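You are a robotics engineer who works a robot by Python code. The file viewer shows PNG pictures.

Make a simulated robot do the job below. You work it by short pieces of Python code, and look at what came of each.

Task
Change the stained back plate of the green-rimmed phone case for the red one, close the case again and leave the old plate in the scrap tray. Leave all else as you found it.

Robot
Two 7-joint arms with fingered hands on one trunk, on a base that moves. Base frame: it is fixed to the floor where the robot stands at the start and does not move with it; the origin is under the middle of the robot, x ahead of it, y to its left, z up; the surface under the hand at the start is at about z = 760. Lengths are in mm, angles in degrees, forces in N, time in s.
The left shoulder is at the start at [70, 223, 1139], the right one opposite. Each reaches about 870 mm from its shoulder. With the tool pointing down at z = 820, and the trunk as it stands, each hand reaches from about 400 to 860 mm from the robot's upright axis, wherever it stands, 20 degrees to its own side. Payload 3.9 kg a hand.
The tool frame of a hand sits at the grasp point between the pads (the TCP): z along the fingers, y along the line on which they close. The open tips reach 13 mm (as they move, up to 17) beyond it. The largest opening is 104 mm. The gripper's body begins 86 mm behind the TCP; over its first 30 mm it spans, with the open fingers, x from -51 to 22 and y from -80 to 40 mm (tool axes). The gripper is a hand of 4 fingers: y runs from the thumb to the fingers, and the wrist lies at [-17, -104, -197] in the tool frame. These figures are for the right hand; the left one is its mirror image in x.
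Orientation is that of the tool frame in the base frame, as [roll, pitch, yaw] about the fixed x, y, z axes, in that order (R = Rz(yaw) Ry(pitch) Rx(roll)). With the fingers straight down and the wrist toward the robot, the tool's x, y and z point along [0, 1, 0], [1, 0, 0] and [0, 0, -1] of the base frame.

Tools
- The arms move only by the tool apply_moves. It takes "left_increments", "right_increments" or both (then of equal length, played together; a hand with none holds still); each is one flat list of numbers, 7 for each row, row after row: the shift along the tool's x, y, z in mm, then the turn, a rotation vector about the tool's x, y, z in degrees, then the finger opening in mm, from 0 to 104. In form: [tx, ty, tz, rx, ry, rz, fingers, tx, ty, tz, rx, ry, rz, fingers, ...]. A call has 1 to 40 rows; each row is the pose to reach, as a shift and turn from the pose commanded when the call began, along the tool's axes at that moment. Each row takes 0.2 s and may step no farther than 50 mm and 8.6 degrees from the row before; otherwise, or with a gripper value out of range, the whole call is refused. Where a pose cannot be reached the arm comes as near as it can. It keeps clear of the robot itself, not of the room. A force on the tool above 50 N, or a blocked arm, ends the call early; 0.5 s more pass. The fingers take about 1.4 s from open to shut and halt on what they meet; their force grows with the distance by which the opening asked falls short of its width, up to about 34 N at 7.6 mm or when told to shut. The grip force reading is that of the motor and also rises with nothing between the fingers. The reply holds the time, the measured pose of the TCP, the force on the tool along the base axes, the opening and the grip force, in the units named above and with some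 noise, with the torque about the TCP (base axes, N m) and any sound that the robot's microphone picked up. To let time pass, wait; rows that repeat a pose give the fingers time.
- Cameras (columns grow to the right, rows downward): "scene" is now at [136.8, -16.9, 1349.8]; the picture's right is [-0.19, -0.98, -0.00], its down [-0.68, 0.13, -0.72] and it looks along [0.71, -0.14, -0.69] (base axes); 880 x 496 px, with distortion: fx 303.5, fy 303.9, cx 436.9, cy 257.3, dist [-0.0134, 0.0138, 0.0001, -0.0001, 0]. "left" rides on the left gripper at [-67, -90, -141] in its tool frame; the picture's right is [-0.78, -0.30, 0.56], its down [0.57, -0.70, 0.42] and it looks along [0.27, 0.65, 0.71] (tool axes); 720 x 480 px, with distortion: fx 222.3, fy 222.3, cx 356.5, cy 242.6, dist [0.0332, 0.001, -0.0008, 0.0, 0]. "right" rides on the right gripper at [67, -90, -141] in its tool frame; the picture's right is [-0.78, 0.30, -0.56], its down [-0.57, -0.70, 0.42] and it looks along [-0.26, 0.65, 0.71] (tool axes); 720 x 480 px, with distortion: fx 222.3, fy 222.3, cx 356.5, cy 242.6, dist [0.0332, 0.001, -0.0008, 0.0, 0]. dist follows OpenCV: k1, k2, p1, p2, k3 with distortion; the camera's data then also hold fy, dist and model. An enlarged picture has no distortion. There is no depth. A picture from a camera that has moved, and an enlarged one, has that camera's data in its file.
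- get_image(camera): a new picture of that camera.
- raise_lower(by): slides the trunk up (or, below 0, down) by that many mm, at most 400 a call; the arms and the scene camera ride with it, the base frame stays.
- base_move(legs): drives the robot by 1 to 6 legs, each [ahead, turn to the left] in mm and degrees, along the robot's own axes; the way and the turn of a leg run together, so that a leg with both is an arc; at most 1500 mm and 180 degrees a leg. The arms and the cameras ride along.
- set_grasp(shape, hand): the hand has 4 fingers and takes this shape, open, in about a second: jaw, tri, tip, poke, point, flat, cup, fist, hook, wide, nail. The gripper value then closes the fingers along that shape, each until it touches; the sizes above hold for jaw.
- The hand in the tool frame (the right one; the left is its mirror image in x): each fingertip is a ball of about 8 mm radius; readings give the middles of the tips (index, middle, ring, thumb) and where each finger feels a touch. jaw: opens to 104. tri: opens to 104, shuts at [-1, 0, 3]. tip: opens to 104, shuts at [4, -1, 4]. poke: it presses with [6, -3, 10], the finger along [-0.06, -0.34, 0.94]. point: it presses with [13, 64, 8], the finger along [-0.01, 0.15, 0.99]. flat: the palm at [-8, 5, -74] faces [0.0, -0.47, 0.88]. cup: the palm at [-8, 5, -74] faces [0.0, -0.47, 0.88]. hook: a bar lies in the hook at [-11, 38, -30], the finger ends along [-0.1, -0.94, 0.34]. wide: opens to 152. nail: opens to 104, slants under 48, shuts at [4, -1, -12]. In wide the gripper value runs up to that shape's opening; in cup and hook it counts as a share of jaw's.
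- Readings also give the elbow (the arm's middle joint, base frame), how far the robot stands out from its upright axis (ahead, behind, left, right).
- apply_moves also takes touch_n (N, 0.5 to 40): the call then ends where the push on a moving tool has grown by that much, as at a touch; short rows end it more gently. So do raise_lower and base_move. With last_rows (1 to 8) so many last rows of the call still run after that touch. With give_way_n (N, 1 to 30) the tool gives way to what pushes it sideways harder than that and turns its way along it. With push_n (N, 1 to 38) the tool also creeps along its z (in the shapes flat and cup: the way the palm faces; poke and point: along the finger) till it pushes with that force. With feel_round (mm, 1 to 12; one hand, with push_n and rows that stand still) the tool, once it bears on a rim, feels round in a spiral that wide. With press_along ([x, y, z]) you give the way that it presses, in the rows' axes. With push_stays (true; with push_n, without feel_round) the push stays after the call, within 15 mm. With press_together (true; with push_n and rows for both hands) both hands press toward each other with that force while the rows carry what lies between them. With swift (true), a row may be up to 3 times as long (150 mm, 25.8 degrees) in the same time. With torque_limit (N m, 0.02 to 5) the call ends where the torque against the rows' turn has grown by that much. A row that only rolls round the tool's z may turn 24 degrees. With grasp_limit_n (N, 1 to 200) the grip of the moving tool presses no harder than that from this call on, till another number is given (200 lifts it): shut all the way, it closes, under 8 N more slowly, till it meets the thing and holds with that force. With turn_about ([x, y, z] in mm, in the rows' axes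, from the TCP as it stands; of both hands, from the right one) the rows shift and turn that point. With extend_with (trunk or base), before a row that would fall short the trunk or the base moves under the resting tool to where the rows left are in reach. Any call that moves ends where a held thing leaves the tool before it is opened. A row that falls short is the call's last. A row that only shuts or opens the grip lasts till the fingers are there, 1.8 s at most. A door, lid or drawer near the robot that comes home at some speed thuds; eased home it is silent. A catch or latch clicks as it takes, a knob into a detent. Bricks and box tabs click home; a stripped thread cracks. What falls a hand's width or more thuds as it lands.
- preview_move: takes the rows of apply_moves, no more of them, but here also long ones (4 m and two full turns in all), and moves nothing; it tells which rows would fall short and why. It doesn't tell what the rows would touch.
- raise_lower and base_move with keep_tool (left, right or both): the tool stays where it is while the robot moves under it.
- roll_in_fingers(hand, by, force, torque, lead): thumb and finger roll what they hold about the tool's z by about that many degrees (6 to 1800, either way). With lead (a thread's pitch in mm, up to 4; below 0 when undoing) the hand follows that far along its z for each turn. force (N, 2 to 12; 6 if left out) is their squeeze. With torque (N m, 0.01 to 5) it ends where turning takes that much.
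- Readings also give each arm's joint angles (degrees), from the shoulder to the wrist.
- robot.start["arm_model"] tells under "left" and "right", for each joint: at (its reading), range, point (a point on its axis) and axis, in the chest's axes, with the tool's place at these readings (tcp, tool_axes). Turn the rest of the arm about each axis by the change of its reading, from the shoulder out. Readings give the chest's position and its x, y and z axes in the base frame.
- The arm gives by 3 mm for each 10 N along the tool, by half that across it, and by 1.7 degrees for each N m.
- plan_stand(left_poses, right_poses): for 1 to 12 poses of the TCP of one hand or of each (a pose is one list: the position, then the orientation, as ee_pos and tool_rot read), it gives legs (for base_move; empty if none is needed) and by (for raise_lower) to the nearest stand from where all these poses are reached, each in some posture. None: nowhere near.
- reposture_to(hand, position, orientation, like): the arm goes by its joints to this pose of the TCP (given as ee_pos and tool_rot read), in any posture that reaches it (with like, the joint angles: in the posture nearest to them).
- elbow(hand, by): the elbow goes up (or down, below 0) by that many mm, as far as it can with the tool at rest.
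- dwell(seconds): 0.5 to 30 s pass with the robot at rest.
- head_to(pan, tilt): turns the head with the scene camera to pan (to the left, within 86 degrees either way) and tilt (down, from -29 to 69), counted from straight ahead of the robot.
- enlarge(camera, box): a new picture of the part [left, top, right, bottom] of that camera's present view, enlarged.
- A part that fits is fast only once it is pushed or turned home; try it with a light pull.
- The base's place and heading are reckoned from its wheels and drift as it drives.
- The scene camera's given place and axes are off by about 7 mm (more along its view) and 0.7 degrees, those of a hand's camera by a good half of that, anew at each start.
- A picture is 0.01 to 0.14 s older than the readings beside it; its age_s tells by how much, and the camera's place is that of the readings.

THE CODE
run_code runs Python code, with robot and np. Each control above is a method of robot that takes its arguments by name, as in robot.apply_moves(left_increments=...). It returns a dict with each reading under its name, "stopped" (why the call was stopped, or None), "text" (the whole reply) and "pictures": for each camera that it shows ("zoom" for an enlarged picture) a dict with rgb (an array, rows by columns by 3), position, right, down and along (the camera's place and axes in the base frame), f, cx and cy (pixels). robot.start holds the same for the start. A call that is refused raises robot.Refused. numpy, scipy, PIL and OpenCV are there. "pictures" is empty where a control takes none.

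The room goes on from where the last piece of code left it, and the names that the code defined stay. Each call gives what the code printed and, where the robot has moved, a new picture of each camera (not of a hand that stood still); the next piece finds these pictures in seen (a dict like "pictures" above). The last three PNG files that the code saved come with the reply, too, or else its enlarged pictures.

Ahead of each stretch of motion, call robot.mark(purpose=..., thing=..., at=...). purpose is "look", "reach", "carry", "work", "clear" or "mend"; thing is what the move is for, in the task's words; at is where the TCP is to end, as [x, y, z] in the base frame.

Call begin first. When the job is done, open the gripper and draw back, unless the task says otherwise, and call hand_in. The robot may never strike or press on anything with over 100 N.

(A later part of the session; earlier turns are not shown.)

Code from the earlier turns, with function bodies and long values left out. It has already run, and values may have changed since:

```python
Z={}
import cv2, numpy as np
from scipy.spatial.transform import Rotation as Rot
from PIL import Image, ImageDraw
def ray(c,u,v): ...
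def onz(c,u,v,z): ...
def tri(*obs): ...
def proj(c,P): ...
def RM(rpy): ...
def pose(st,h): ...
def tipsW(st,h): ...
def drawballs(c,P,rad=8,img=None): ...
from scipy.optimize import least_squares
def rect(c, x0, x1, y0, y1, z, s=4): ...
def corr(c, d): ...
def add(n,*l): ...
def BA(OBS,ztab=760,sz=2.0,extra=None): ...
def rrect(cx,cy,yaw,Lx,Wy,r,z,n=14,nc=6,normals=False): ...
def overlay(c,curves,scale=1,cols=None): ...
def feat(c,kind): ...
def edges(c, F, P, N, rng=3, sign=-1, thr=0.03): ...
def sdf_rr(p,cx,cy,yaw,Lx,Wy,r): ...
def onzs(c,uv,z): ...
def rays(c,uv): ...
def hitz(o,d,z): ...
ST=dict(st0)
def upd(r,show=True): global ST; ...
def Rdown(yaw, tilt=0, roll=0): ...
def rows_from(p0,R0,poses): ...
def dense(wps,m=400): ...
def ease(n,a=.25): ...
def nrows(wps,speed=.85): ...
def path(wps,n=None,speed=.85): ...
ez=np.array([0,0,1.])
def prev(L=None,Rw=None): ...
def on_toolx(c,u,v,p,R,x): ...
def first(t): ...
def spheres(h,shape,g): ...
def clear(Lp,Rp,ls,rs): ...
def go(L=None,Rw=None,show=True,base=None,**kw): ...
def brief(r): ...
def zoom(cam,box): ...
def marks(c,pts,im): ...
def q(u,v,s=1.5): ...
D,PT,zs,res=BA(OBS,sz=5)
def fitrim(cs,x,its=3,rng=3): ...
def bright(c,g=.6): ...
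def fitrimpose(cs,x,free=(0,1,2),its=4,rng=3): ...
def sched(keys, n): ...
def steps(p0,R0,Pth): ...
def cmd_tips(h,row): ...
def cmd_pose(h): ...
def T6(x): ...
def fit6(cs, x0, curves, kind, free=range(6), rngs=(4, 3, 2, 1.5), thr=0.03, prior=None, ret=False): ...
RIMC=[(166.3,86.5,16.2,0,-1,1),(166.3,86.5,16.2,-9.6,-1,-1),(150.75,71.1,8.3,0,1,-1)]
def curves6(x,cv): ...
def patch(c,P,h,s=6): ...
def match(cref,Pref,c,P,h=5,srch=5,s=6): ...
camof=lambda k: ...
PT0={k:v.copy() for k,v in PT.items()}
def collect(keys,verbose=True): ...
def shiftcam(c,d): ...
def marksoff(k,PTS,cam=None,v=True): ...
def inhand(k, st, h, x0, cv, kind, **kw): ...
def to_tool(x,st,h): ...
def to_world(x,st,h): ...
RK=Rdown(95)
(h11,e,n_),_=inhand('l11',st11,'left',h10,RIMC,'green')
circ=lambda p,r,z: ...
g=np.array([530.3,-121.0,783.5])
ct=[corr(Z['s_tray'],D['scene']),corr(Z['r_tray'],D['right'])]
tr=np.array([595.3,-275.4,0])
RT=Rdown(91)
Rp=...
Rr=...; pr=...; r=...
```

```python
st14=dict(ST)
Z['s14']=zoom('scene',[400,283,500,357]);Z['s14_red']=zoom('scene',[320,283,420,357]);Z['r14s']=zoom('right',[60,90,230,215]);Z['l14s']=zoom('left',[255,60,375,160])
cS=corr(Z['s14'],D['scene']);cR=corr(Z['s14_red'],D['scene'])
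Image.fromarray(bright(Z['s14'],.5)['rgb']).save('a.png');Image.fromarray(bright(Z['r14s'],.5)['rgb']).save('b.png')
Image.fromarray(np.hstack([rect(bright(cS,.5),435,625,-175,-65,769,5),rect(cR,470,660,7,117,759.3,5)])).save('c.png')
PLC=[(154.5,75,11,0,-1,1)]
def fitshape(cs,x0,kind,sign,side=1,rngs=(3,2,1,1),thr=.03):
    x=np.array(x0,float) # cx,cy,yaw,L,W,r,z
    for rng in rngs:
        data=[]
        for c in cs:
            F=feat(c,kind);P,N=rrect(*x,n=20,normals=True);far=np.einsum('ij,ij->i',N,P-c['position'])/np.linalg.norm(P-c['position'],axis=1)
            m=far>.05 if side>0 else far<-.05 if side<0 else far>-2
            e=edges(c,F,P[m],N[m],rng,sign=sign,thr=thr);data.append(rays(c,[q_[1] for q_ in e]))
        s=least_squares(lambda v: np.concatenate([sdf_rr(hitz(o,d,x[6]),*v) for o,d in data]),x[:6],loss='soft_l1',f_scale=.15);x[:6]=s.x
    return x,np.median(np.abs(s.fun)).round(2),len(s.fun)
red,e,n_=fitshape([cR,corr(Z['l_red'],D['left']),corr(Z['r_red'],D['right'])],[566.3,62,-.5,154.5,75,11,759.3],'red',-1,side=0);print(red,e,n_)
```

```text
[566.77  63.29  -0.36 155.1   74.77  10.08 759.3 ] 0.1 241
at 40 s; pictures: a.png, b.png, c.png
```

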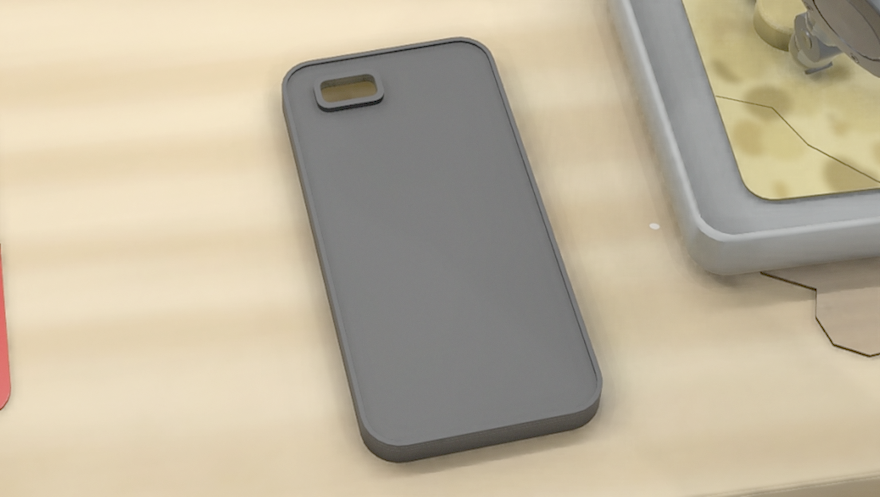

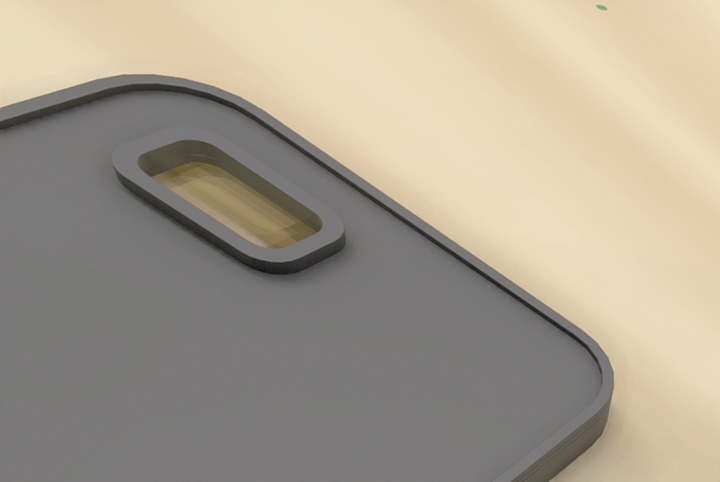

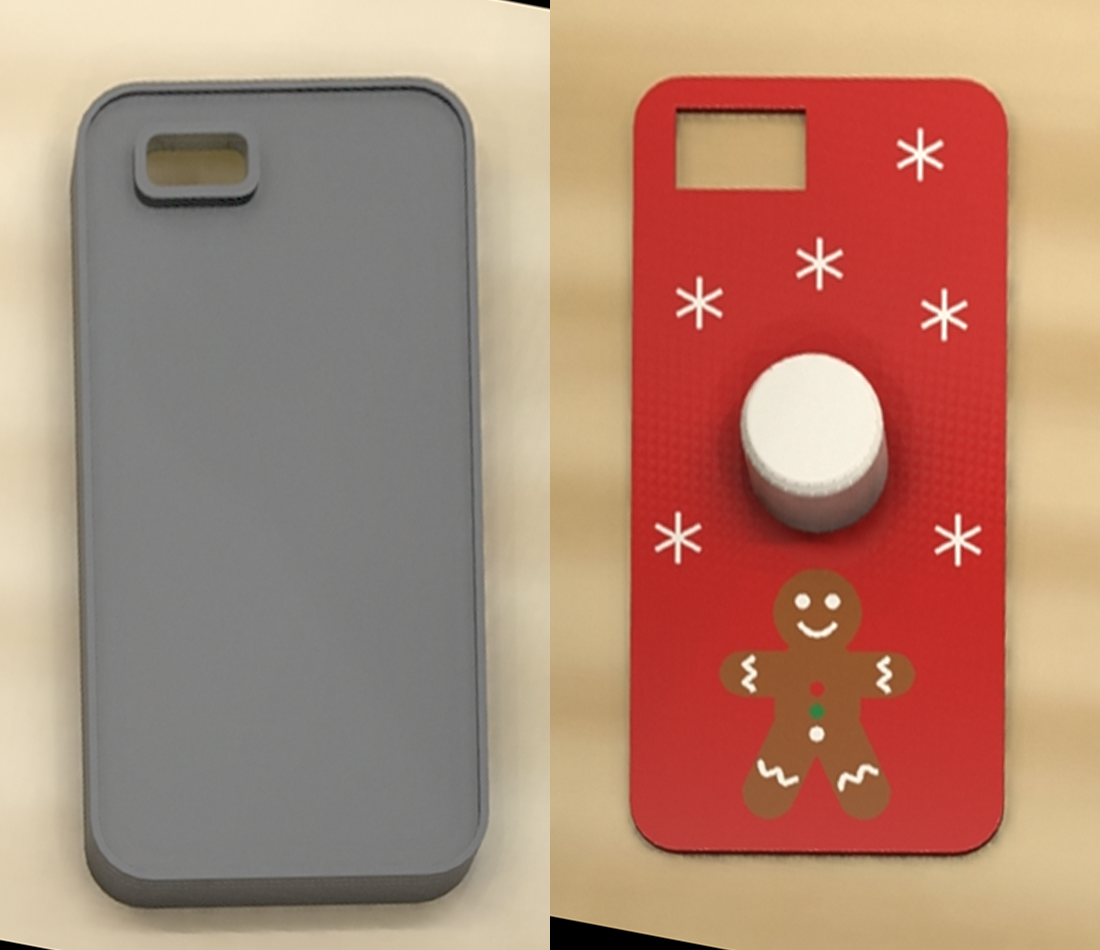

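```python
def fitshell(cs,x0,free,rngs=(3,2,1,1)):
    x=np.array(x0,float);free=list(free) # cx,cy,yaw,L,W,r,ztop,zbot
    for rng in rngs:
        data=[]
        for c in cs:
            F=feat(c,'lum')
            for k,side in((6,1),(7,-1)):
                P,N=rrect(*x[:6],x[k],n=20,normals=True);far=np.einsum('ij,ij->i',N,P-c['position'])/np.linalg.norm(P-c['position'],axis=1)
                m=far>.08 if side>0 else far<-.2
                e=edges(c,F,P[m],N[m],rng,sign=1,thr=.05)
                if e: data.append((k,*rays(c,[q_[1] for q_ in e])))
        def f(v):
            y=x.copy();y[free]=v;return np.concatenate([sdf_rr(hitz(o,d,y[k]),*y[:6]) for k,o,d in data])
        s=least_squares(f,x[free],loss='soft_l1',f_scale=.15);x[free]=s.x
    return x,np.median(np.abs(s.fun)).round(2),len(s.fun)
sh,e,n_=fitshell([cS],[529.3,-121.4,1.1,160,79.5,13,768.8,757.8],(0,1,2,3,4,5));print(sh,e,n_)
overlay(bright(cS,.5),[rrect(*sh[:7]),rrect(*sh[:6],sh[7])],1.5).save('a.png')
pr,Rr=pose(ST,'right')
RK=Rdown(94)
K2=np.array([566.5,62.6,0]);print(PT['rknob'],onz(cR,*q(0,0,1),759.3)*0)
pre=K2+[-1.0,0,797]
Rp=sched([(0,pr,Rr,21),(2,pr,Rr,40),(3,pr+[0,0,4],Rr,42),(6,pr+[-2,14,44],Rr,42),(11,(pr+K2)*[.5,.5,0]+[0,10,838],Rdown(92.5),42),(15,pre+[0,-25,22],RK,42),(18,pre,RK,42)],18)
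pl,Rl=pose(ST,'left')
print(steps(pr,Rr,Rp),first(prev(None,Rp)),clear([(pl,Rl,85)]*18,Rp,'tri','tri').min())
robot.mark(purpose='clear',thing='stained back plate, left in the scrap tray',at=[float(v) for v in Rp[5][0]])
```

```text
[ 529.62 -121.48    1.23  159.7    79.82   12.8   768.8   757.8 ] 0.0 80
[566.25  61.97 771.58] [0. 0. 0.]
(np.float64(41.2), np.float64(0.5)) every row is in reach 89.94832141931926
at 40 s; pictures: scene, a.png
```

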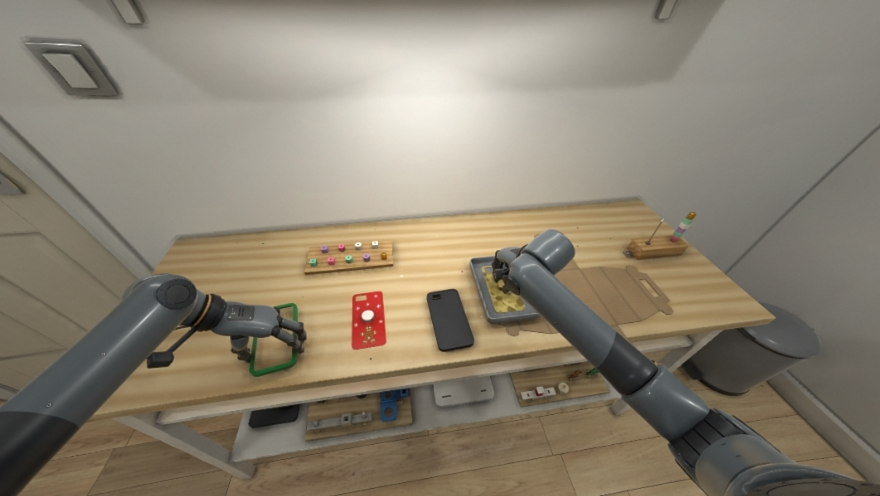

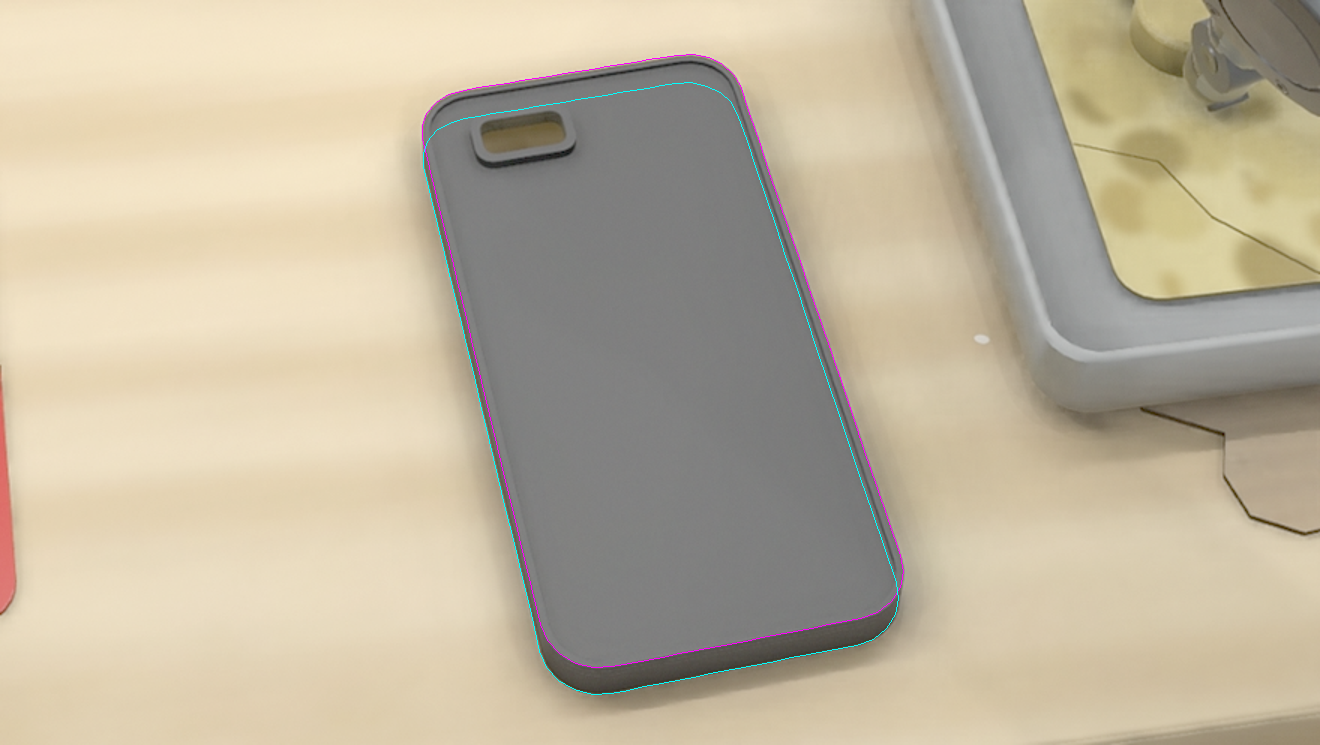

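```python
robot.mark(purpose='clear',thing='stained back plate, left in the scrap tray',at=[float(v) for v in pr+3*ez])
r=go(None,[(pr,Rr,42),(pr+3*ez,Rr,42)],show=False);print(r['stopped'],ST['right_grip_width'])
pr,Rr=pose(ST,'right')
Rp=sched([(0,pr,Rr,42),(3,pr+[-2,12,40],Rr,42),(8,(pr+K2)*[.5,.5,0]+[0,10,838],Rdown(92.5),42),(12,pre+[0,-25,22],RK,42),(15,pre,RK,42)],15)
print(steps(pr,Rr,Rp))
robot.mark(purpose='reach',thing='red back plate, by its knob',at=[565.5,62.6,775.])
r=go(None,Rp);print(r['stopped'])
st15=dict(ST);Z['r15']=zoom('right',[205,205,405,440]);Z['l15']=zoom('left',[255,200,465,410]);Z['l15b']=zoom('left',[255,110,375,210])
o15=marksoff('r15',{n:PT0[n] for n in PT0 if n.startswith('r_f')})
c=corr(Z['r15'],D['right']);drawballs(c,tipsW(ST,'right')[[0,1,3]],img=overlay(bright(c,.8),[circ(K2,14.2,771.5),rrect(*red)])).save('a.png')
print(np.abs(Z['l15']['rgb'].astype(float)-Z['l11']['rgb']).mean());print(inhand('l15',st15,'left',h11,RIMC,'green')[0])
Image.fromarray(np.hstack([bright(Z['l11'])['rgb'][:,100:560],bright(Z['l15'])['rgb'][:,100:560]])).save('b.png')
```

```text
None 42.2
(np.float64(42.0), np.float64(0.5))
time: 45.1
left_ee_pos: [505.8, 255.8, 781.1]
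left_tool_rot: [-179.9, -0.3, 7.9]
left_contact_force: [0.3, -0.1, 0.5]
left_wrist_torque: [0.0, 0.02, 0.0]
left_grip_width: 83.1
left_grip_force: 6.6
left_fingertips: [[-10.2, 49.5, 4.4], [11.5, 49.7, 4.3], [29.9, -5.0, -64.2], [-0.6, -48.9, 3.0]]
left_touch: [[-11.5, 44.0, 0.2], [10.4, 44.0, 4.7], -, [-1.1, -43.7, -0.1]]
left_joint angles: [15.6, 55.4, -18.7, 104.8, 88.2, -75.5, -56.7]
right_ee_pos: [568.9, 62.7, 795.5]
right_tool_rot: [-179.9, 0.4, 93.4]
right_contact_force: [-1.0, 0.7, -0.7]
right_wrist_torque: [0.02, 0.01, 0.03]
right_grip_width: 42.2
right_grip_force: 0.1
right_fingertips: [[9.1, 28.4, 3.9], [-11.4, 28.9, 4.7], [-29.7, -7.8, -53.6], [-0.3, -30.2, 3.2]]
right_joint angles: [37.6, 12.4, -55.1, 92.6, 5.5, -83.4, 62.4]
right joints allow a turn about the tool's z of: [60.0, -140.0]
chest position: [0.6, 0.2, 1139.3]
None
r15 r_f1 0.98 [ 0.76 -0.67  0.  ]
r15 r_f3 0.97 [ 0.87 -0.76  0.  ]
r15 r_f4 0.97 [ 0.63 -0.57  0.  ]
9.448354656523744
(array([  34.29,    3.51,    0.59, -179.29,   -1.62,    0.55]), 0.1, 109)
at 45 s; pictures: scene, right, a.png, b.png
```

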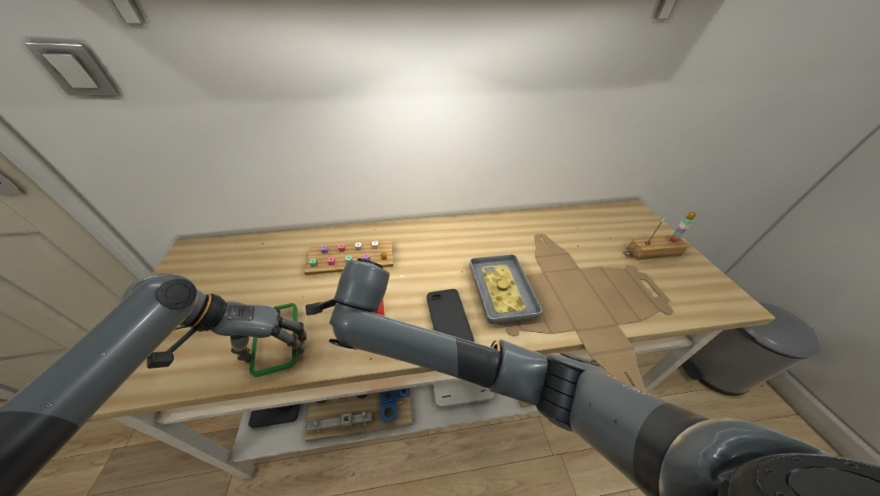

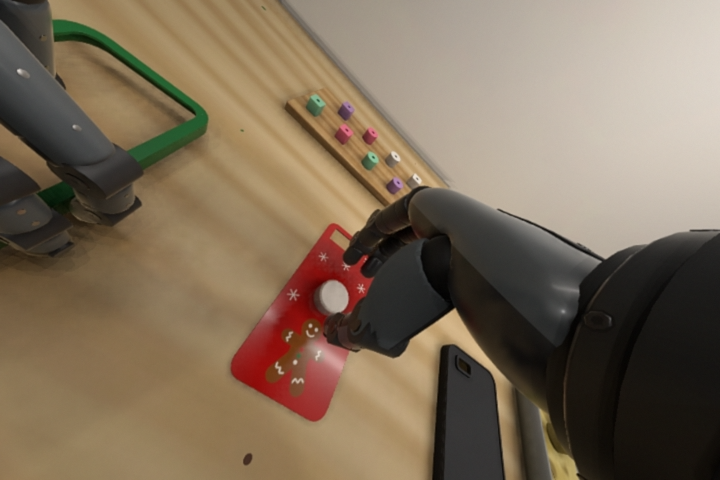

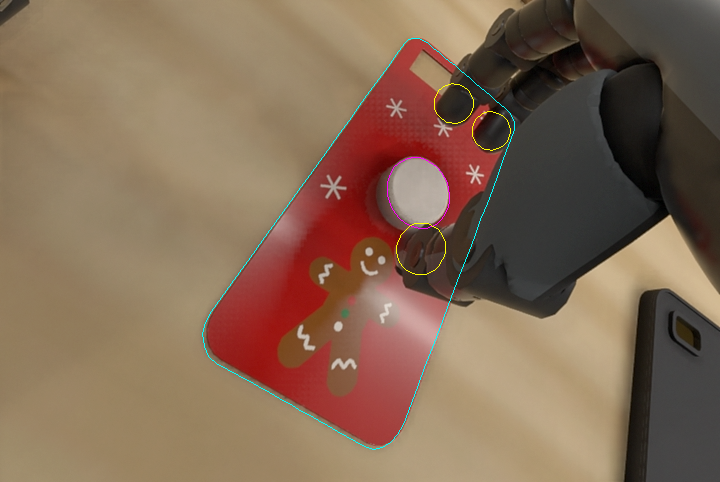

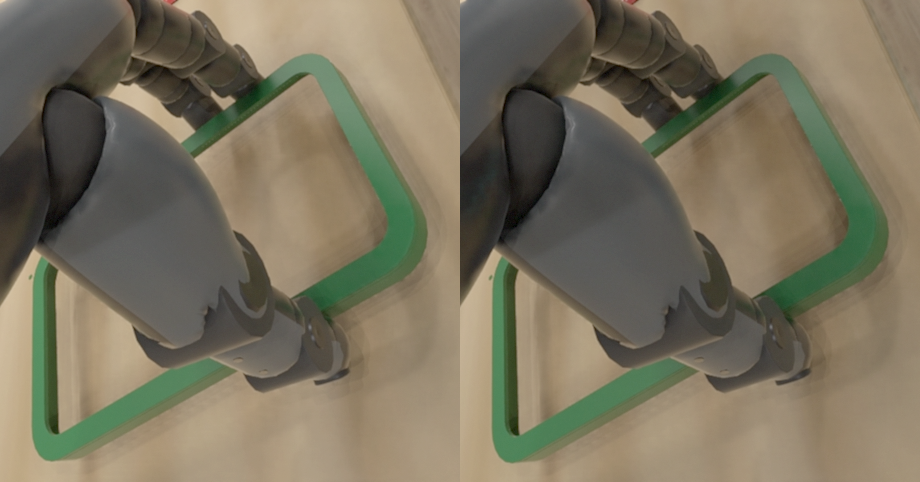

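```python
pr,Rr=pose(ST,'right')
g=np.array([568.2,62.8,774.5])
robot.mark(purpose='reach',thing='red back plate, by its knob',at=[float(v) for v in g])
r=go(None,[(g+ez*dz+(pr-g)*[1,1,0]*w,Rr,42) for dz,w in [(16,.6),(11,.2),(6,0),(3,0),(1,0),(-.5,0),(-2,0),(-3,0),(-4,0),(-3.2,0)]],touch_n=2.2,last_rows=1,show=False);print(r['text'].split('\n')[-1],ST['right_ee_pos'],ST['right_contact_force'],[l for l in r['text'].split('\n') if 'touch' in l])
if 772<ST['right_ee_pos'][2]<776.5:
    pr,Rr=pose(ST,'right')
    r=go(None,[(pr,Rr,0)]*3,grasp_limit_n=8)
st16=dict(ST);Z['r16']=zoom('right',[205,205,405,440])
Image.fromarray(bright(Z['r16'],.8)['rgb']).save('a.png')
```

```text
head pan, tilt: [-10.9, 43.7] [567.0, 62.9, 774.9] [0.2, 0.3, 1.1] ['left_touch: [[-11.0, 42.6, -0.3], [11.0, 43.3, 3.0], -, [-0.4, -43.3, -0.7]]', 'a touch in row 7; it went on from row 10']
time: 49.6
left_ee_pos: [505.9, 255.8, 781.1]
left_tool_rot: [-179.9, -0.3, 7.9]
left_contact_force: [0.7, -1.1, 0.3]
left_mean force: [0.07, -0.04, -0.34]
left_wrist_torque: [0.02, 0.04, 0.01]
left_grip_width: 83.2
left_grip_force: 7.0
left_fingertips: [[-10.2, 49.5, 4.4], [11.5, 49.7, 4.3], [29.9, -5.0, -64.2], [0.6, -48.9, 2.9]]
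left_touch: [[-11.3, 43.3, -0.6], [10.6, 43.7, 4.1], -, [1.1, -42.7, -0.7]]
left_joint angles: [15.6, 55.4, -18.7, 104.8, 88.2, -75.5, -56.7]
right_ee_pos: [567.0, 63.0, 775.1]
right_tool_rot: [-179.9, 0.3, 93.5]
right_contact_force: [-0.4, -0.4, -1.2]
right_mean force: [0.14, 0.07, 0.15]
right_wrist_torque: [0.01, -0.02, 0.03]
right_grip_width: 19.6
right_grip_force: 6.1
right_fingertips: [[8.1, 17.8, 3.9], [-10.5, 16.1, 4.1], [-30.0, -8.0, -62.5], [0.3, -20.2, 3.2]]
right_touch: [[5.5, 13.1, 4.2], [-8.4, 9.8, 4.0], -, [-0.6, -13.1, 3.1]]
right_joint angles: [36.9, 12.8, -56.9, 90.9, 4.8, -80.7, 63.9]
right joints allow a turn about the tool's z of: [60.0, -140.0]
chest position: [0.7, 0.2, 1139.5]
at 50 s; pictures: scene, right, a.png
```

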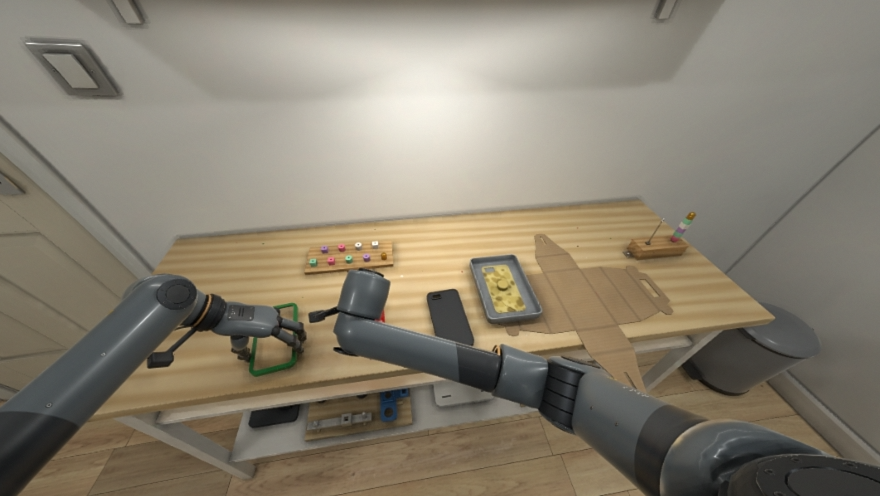

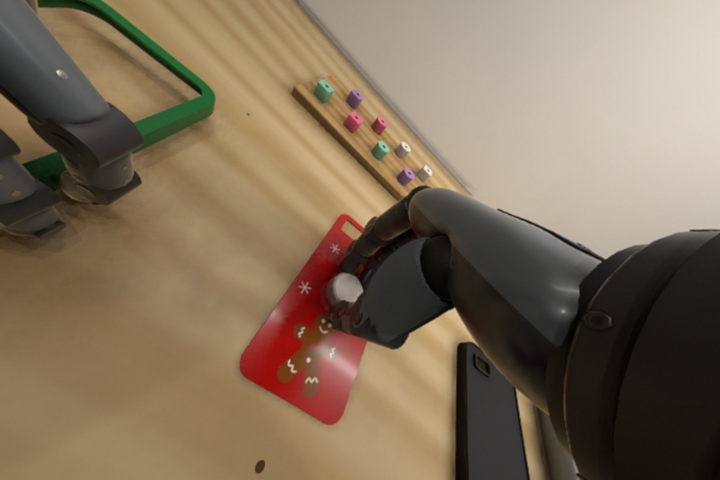

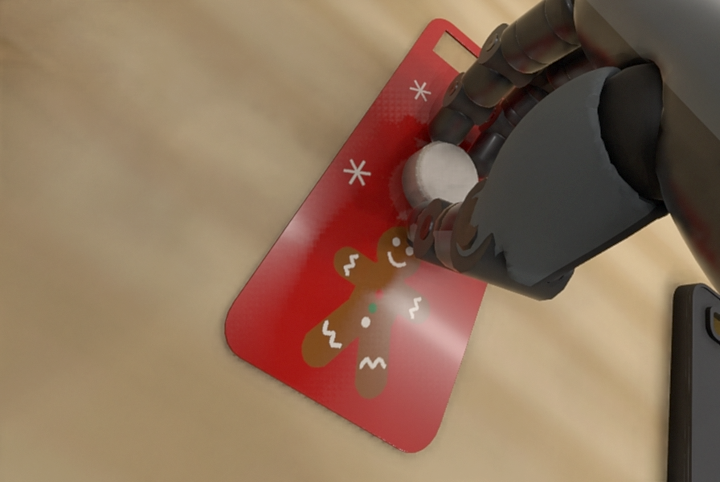

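```python
PLC=[(155.1,74.8,10.1,0,-1,0)]
c=corr(Z['r16'],D['right'])
xp,e,n_=fit6([c],[566.5,62.5,759.3,0,0,-.36],PLC,'red',free=(0,1,5));print(xp,e,n_)
hp=to_tool(xp,st16,'right');print(hp)
def tool_for(xw,hx):
    p,R=T6(xw);q_,Q=T6(hx);Rt=R@Q.T;return p-Rt@q_,Rt
pT,RT=tool_for([sh[0]-.7,sh[1]-1,775.5,0,0,sh[2]],hp);print(pT,Rot.from_matrix(RT).as_euler('xyz',degrees=True))
pr,Rr=pose(ST,'right')
Rp=sched([(0,pr,Rr,0),(3,pr+[-2,-6,20],Rr,0),(7,(pr+pT)*[.5,.5,0]+[0,0,812],Rr,0),(10,pT+[2,10,10],RT,0),(13,pT,RT,0)],13);print(steps(pr,Rr,Rp))
robot.mark(purpose='carry',thing='red back plate, into the phone case',at=[float(v) for v in pT-7*ez])
r=go(None,Rp);print(r['stopped'])
st17=dict(ST);Z['r17']=zoom('right',[205,205,405,440]);Z['l17b']=zoom('left',[255,60,375,160]);Z['s17']=zoom('scene',[400,283,500,357])
Image.fromarray(bright(Z['r17'],.6)['rgb']).save('a.png');Image.fromarray(bright(Z['l17b'],.6)['rgb']).save('b.png');Image.fromarray(bright(Z['s17'],.6)['rgb']).save('c.png')
```

```text
[565.64  63.61 759.3    0.     0.    -0.37] 0.09 71
[   0.77   -1.29   15.8  -179.69    0.08   93.87]
[ 530.3  -123.05  791.3 ] [-179.9    0.3   95.1]
(np.float64(34.1), np.float64(0.8))
time: 52.7
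left_ee_pos: [505.9, 255.8, 781.1]
left_tool_rot: [-179.9, -0.3, 7.9]
left_contact_force: [-0.1, 0.1, 0.2]
left_wrist_torque: [-0.01, -0.01, 0.01]
left_grip_width: 82.9
left_grip_force: 6.9
left_fingertips: [[-11.1, 48.6, 4.6], [11.5, 49.7, 4.3], [29.9, -5.0, -64.2], [0.2, -48.4, 3.4]]
left_touch: [[-11.1, 42.5, 0.3], [11.3, 44.2, 4.7], -, [0.1, -42.2, -1.1]]
left_joint angles: [15.6, 55.4, -18.7, 104.8, 88.2, -75.5, -56.7]
right_ee_pos: [530.9, -123.0, 792.3]
right_tool_rot: [-179.9, 0.2, 95.4]
right_contact_force: [-0.1, 0.7, -1.0]
right_wrist_torque: [0.0, 0.01, 0.0]
right_grip_width: 20.7
right_grip_force: 8.4
right_fingertips: [[8.1, 17.8, 3.9], [-10.5, 16.1, 4.1], [-30.3, -4.9, -63.8], [0.3, -20.2, 3.2]]
right_touch: [[5.8, 12.9, 4.4], [-8.2, 11.2, 3.9], -, [-0.1, -14.7, 2.9]]
right_joint angles: [17.2, 38.8, -41.7, 118.8, 12.5, -76.8, 50.8]
right joints allow a turn about the tool's z of: [70.0, -230.0]
chest position: [0.7, 0.1, 1138.9]
None
at 53 s; pictures: scene, right, a.png, b.png, c.png
```

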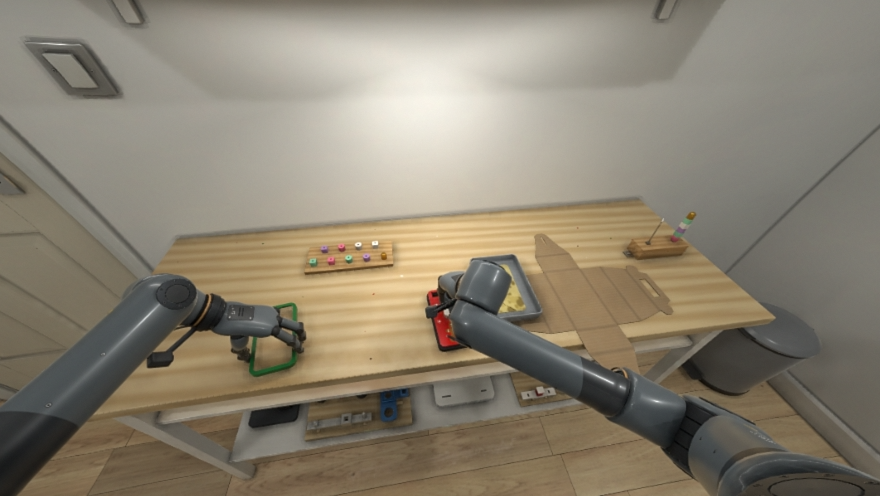

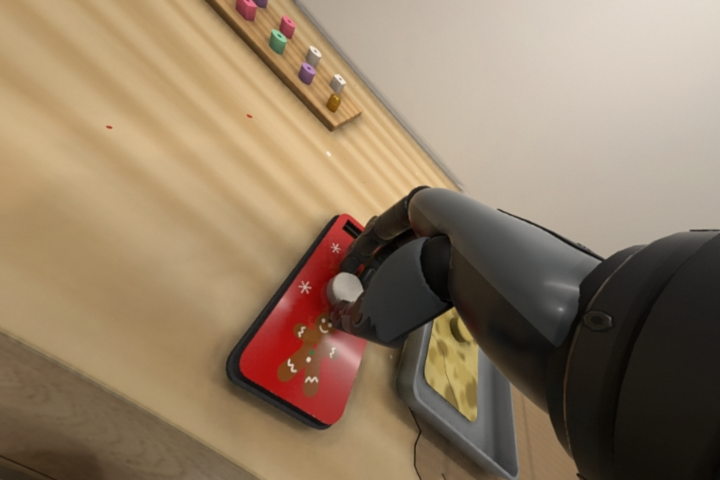

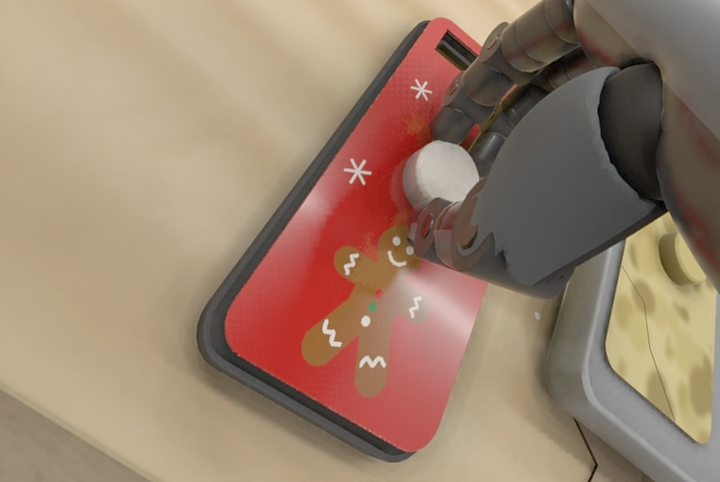

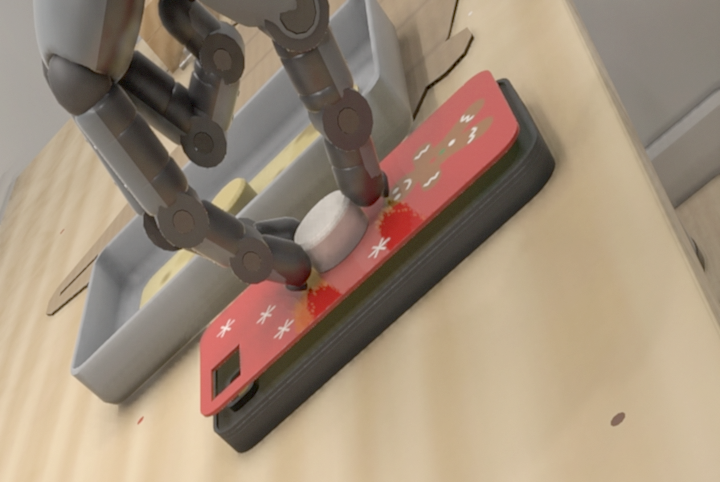

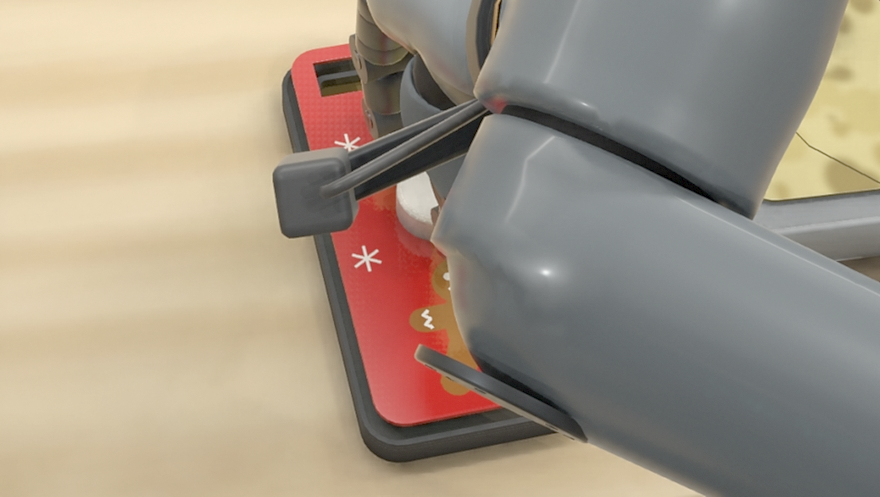

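```python
FL={n:PT0[n] for n in PT0 if n.startswith('r_f')}
cs=[]
for k in ('s14_red','l_red','r_red','r11_red','r15','r1_red'):
    cs.append(shiftcam(corr(Z[k],D[camof(k)]),-marksoff(k,FL,v=False)))
x=np.r_[red[:6],1.4]
for rng in (2,1,1):
    data=[]
    for c in cs:
        F=feat(c,'red')
        for side in (1,-1):
            P,N=rrect(*x[:6],759.3-(x[6] if side<0 else 0),n=20,normals=True);far=np.einsum('ij,ij->i',N,P-c['position'])/np.linalg.norm(P-c['position'],axis=1)
            m=far*side>.05;e=edges(c,F,P[m],N[m],rng,sign=-1,thr=.08)
            if e: data.append((side,*rays(c,[q_[1] for q_ in e])))
    s=least_squares(lambda v: np.concatenate([sdf_rr(hitz(o,d,759.3-(v[6] if sd<0 else 0)),*v[:6]) for sd,o,d in data]),x,loss='soft_l1',f_scale=.15);x=s.x
print('plate',x,np.median(np.abs(s.fun)));plate=x.copy()
PLC=[(*plate[3:6],0,-1,1),(*plate[3:6],-plate[6],-1,-1)]
def align_to_shell(c,sh,free=(0,1,2)):
    y,e,n_=fitshell([c],sh,free,rngs=(4,3,2,1,1))
    Rz=Rot.from_euler('z',sh[2]-y[2],degrees=True).as_matrix();o=dict(c)
    o['position']=Rz@(c['position']-np.r_[y[:2],0])+np.r_[sh[:2],0]
    for a in('right','down','along'): o[a]=Rz@c[a]
    print('shell seen at',y[:3],e,n_);return o
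cs=[align_to_shell(corr(Z[k],D[camof(k)]),sh) for k in ('r17','l17b','s17')];cs[2]=corr(Z['s17'],D['scene'])
x0=to_world(hp,st17,'right')
x17,e,n_=fit6(cs,x0,PLC,'red',thr=.08);print(x0,x17,e,n_)
for i in ([0,1],[1,2],[0,2]): print(i,fit6([cs[j] for j in i],x17,PLC,'red',thr=.08))
for c,fn in zip(cs,'abc'): overlay(bright(c,.6),curves6(x17,PLC)+[rrect(*sh[:7]),rrect(*sh[:6],sh[7])],1.5).save(fn+'.png')
```

```text
plate [567.13  63.4   -0.38 154.43  74.53   9.92   1.41] 0.0985874065561756
shell seen at [ 529.84 -123.61    2.33] 0.1 17
shell seen at [ 533.65 -123.46    1.05] 0.08 40
shell seen at [ 529.69 -121.43    1.2 ] 0.01 30
[ 529.52 -122.41  776.5     0.1     0.01    1.53] [ 530.46 -121.49  775.65   -0.42   -0.28    0.4 ] 0.2 81
[0, 1] (array([ 530.64, -121.53,  775.62,   -0.39,   -0.2 ,    0.2 ]), 0.12, 56)
[1, 2] (array([ 530.99, -122.74,  775.23,   -0.51,   -0.65,    1.6 ]), 0.18, 58)
[0, 2] (array([ 530.23, -121.41,  775.94,   -0.86,   -0.48,    0.16]), 0.15, 48)
at 53 s; pictures: a.png, b.png, c.png
```

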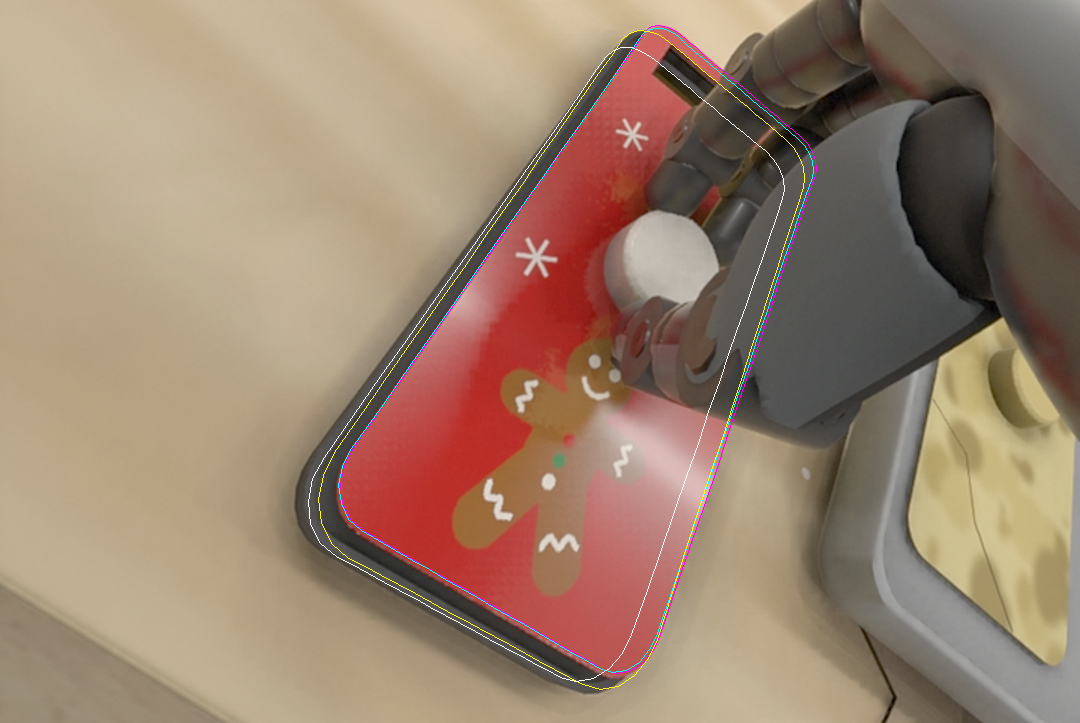

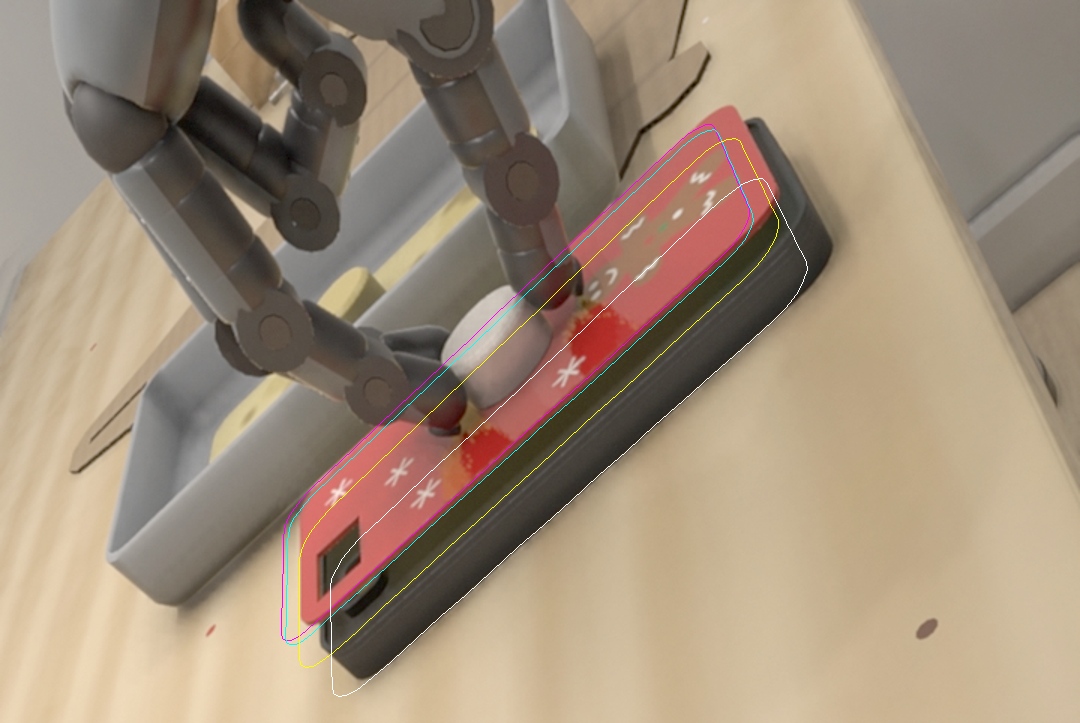

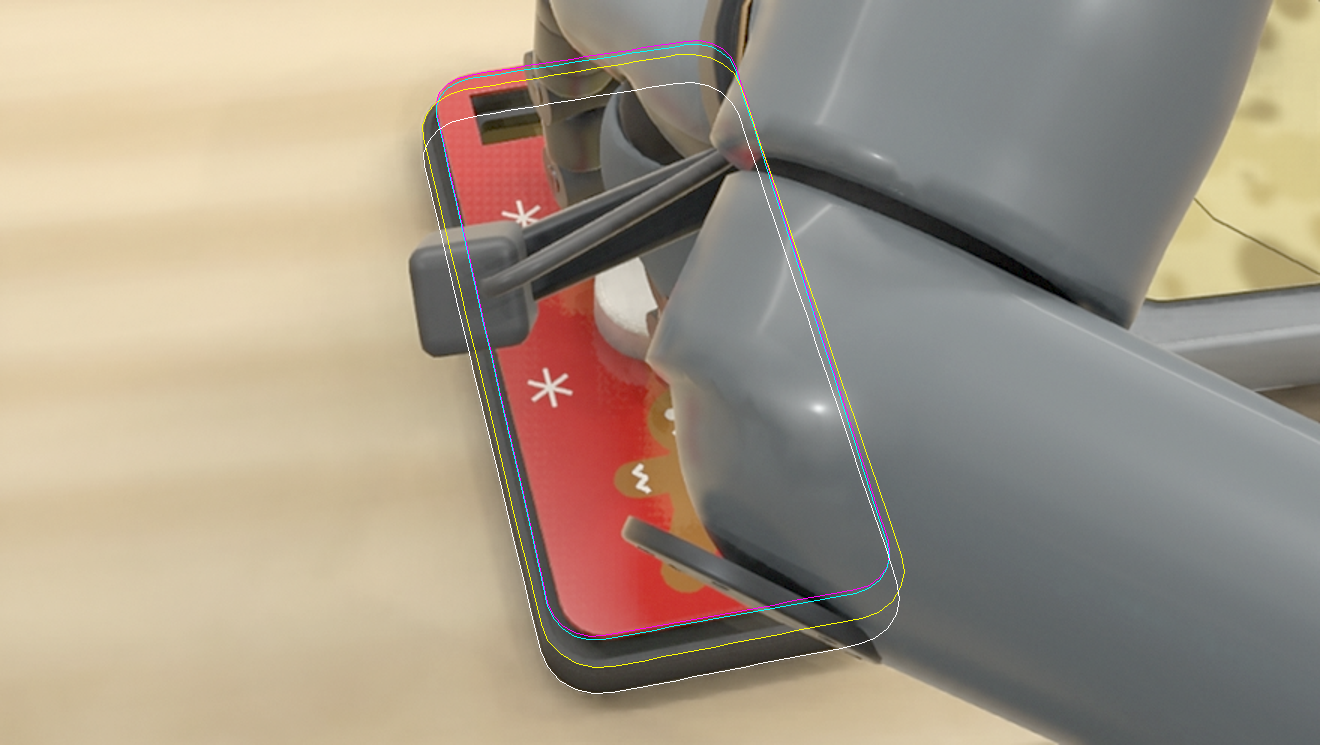

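```python
_feat=feat
def feat(c,kind):
    a=c['rgb'].astype(float)
    if kind=='warm': return (a[...,0]-a[...,2])/(a.sum(2)+30)+a.mean(2)/255*.5
    if kind=='red': return (a[...,0]-a[...,1])/255
    return _feat(c,kind)
def shell_obs(c,sh,rng,F=None):
    F=feat(c,'warm') if F is None else F;out=[]
    for k,side in((6,1),(7,-1)):
        P,N=rrect(*sh[:6],sh[k],n=30,nc=9,normals=True);far=np.einsum('ij,ij->i',N,P-c['position'])
        m=far*side>0;P,N=P[m],N[m]
        for i,uv in edges(c,F,P,N,rng,sign=1,thr=.08):
            a=proj(c,[P[i]-N[i]*0,P[i]+N[i]])[:2];dn=(a[1]-a[0])
            pin=c['rgb'][int(round(np.clip(uv[1]-dn[1]*1.2,0,F.shape[0]-1))),int(round(np.clip(uv[0]-dn[0]*1.2,0,F.shape[1]-1)))].astype(float)
            po=c['rgb'][int(round(np.clip(uv[1]+dn[1]*2,0,F.shape[0]-1))),int(round(np.clip(uv[0]+dn[0]*2,0,F.shape[1]-1)))].astype(float)
            if pin.max()<95 and po[0]-po[2]>18 and po[0]-po[1]<50: out.append((sh[k],uv))
    return out
def align(c,sh,d0=np.zeros(6),rngs=(5,3,2,1.5),sig=(1.5,1.5,1.5,.5,.5,.5)):
    d=np.array(d0,float);F=feat(c,'warm')
    for rng in rngs:
        ob=shell_obs(corr(c,d),sh,rng,F);zz=np.array([o[0] for o in ob]);uv=np.array([o[1] for o in ob])
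        def f(v):
            cc=corr(c,v);dd=cc['along']+((uv[:,0]-cc['cx'])/cc['f'])[:,None]*cc['right']+((uv[:,1]-cc['cy'])/cc['f'])[:,None]*cc['down']
            return np.r_[sdf_rr(hitz(cc['position'],dd,zz),*sh[:6]),v/np.array(sig)*.3]
        s=least_squares(f,d,loss='soft_l1',f_scale=.15);d=s.x
    print('align',d,np.median(np.abs(s.fun)).round(2),len(ob));return d
cL=corr(Z['l14s'],D['left'])
dL=align(cL,sh,rngs=(8,6,4,3,2,1.5))
cL17=corr(Z['l17b'],D['left']);dL17=align(cL17,sh,dL,rngs=(2,1.5))
cR17=corr(Z['r17'],D['right']);dR=align(cR17,sh)
cs=[corr(cR17,dR),corr(cL17,dL17),corr(Z['s17'],D['scene'])]
x17,e,n_=fit6(cs,x0,PLC,'red',thr=.08);print(x17,e,n_,'target',sh[:3])
for i in ([0,1],[1,2],[0,2]): print(i,fit6([cs[j] for j in i],x17,PLC,'red',thr=.08,rngs=(1.5,1)))
for c,fn in zip(cs,'abc'): overlay(bright(c,.6),curves6(x17,PLC)+[rrect(*sh[:7]),rrect(*sh[:6],sh[7])],1.5).save(fn+'.png')
```

```text
align [-0.35  7.63  0.24  0.45 -0.13 -0.14] 0.1 152
align [-0.3   5.81 -0.93  0.2  -0.11 -0.2 ] 0.11 86
align [ 0.17 -1.51  0.89 -0.18 -0.34 -0.05] 0.1 78
[ 531.46 -122.77  775.19   -0.66   -0.53    1.35] 0.11 120 target [ 529.62 -121.48    1.23]
[0, 1] (array([ 531.22, -122.61,  775.25,   -0.64,   -0.59,    1.52]), 0.16, 93)
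[1, 2] (array([ 531.57, -122.95,  775.13,   -0.65,   -0.55,    1.36]), 0.1, 96)
[0, 2] (array([ 531.07, -122.72,  775.35,    0.21,   -0.16,    1.38]), 0.11, 51)
at 53 s; pictures: a.png, b.png, c.png
```

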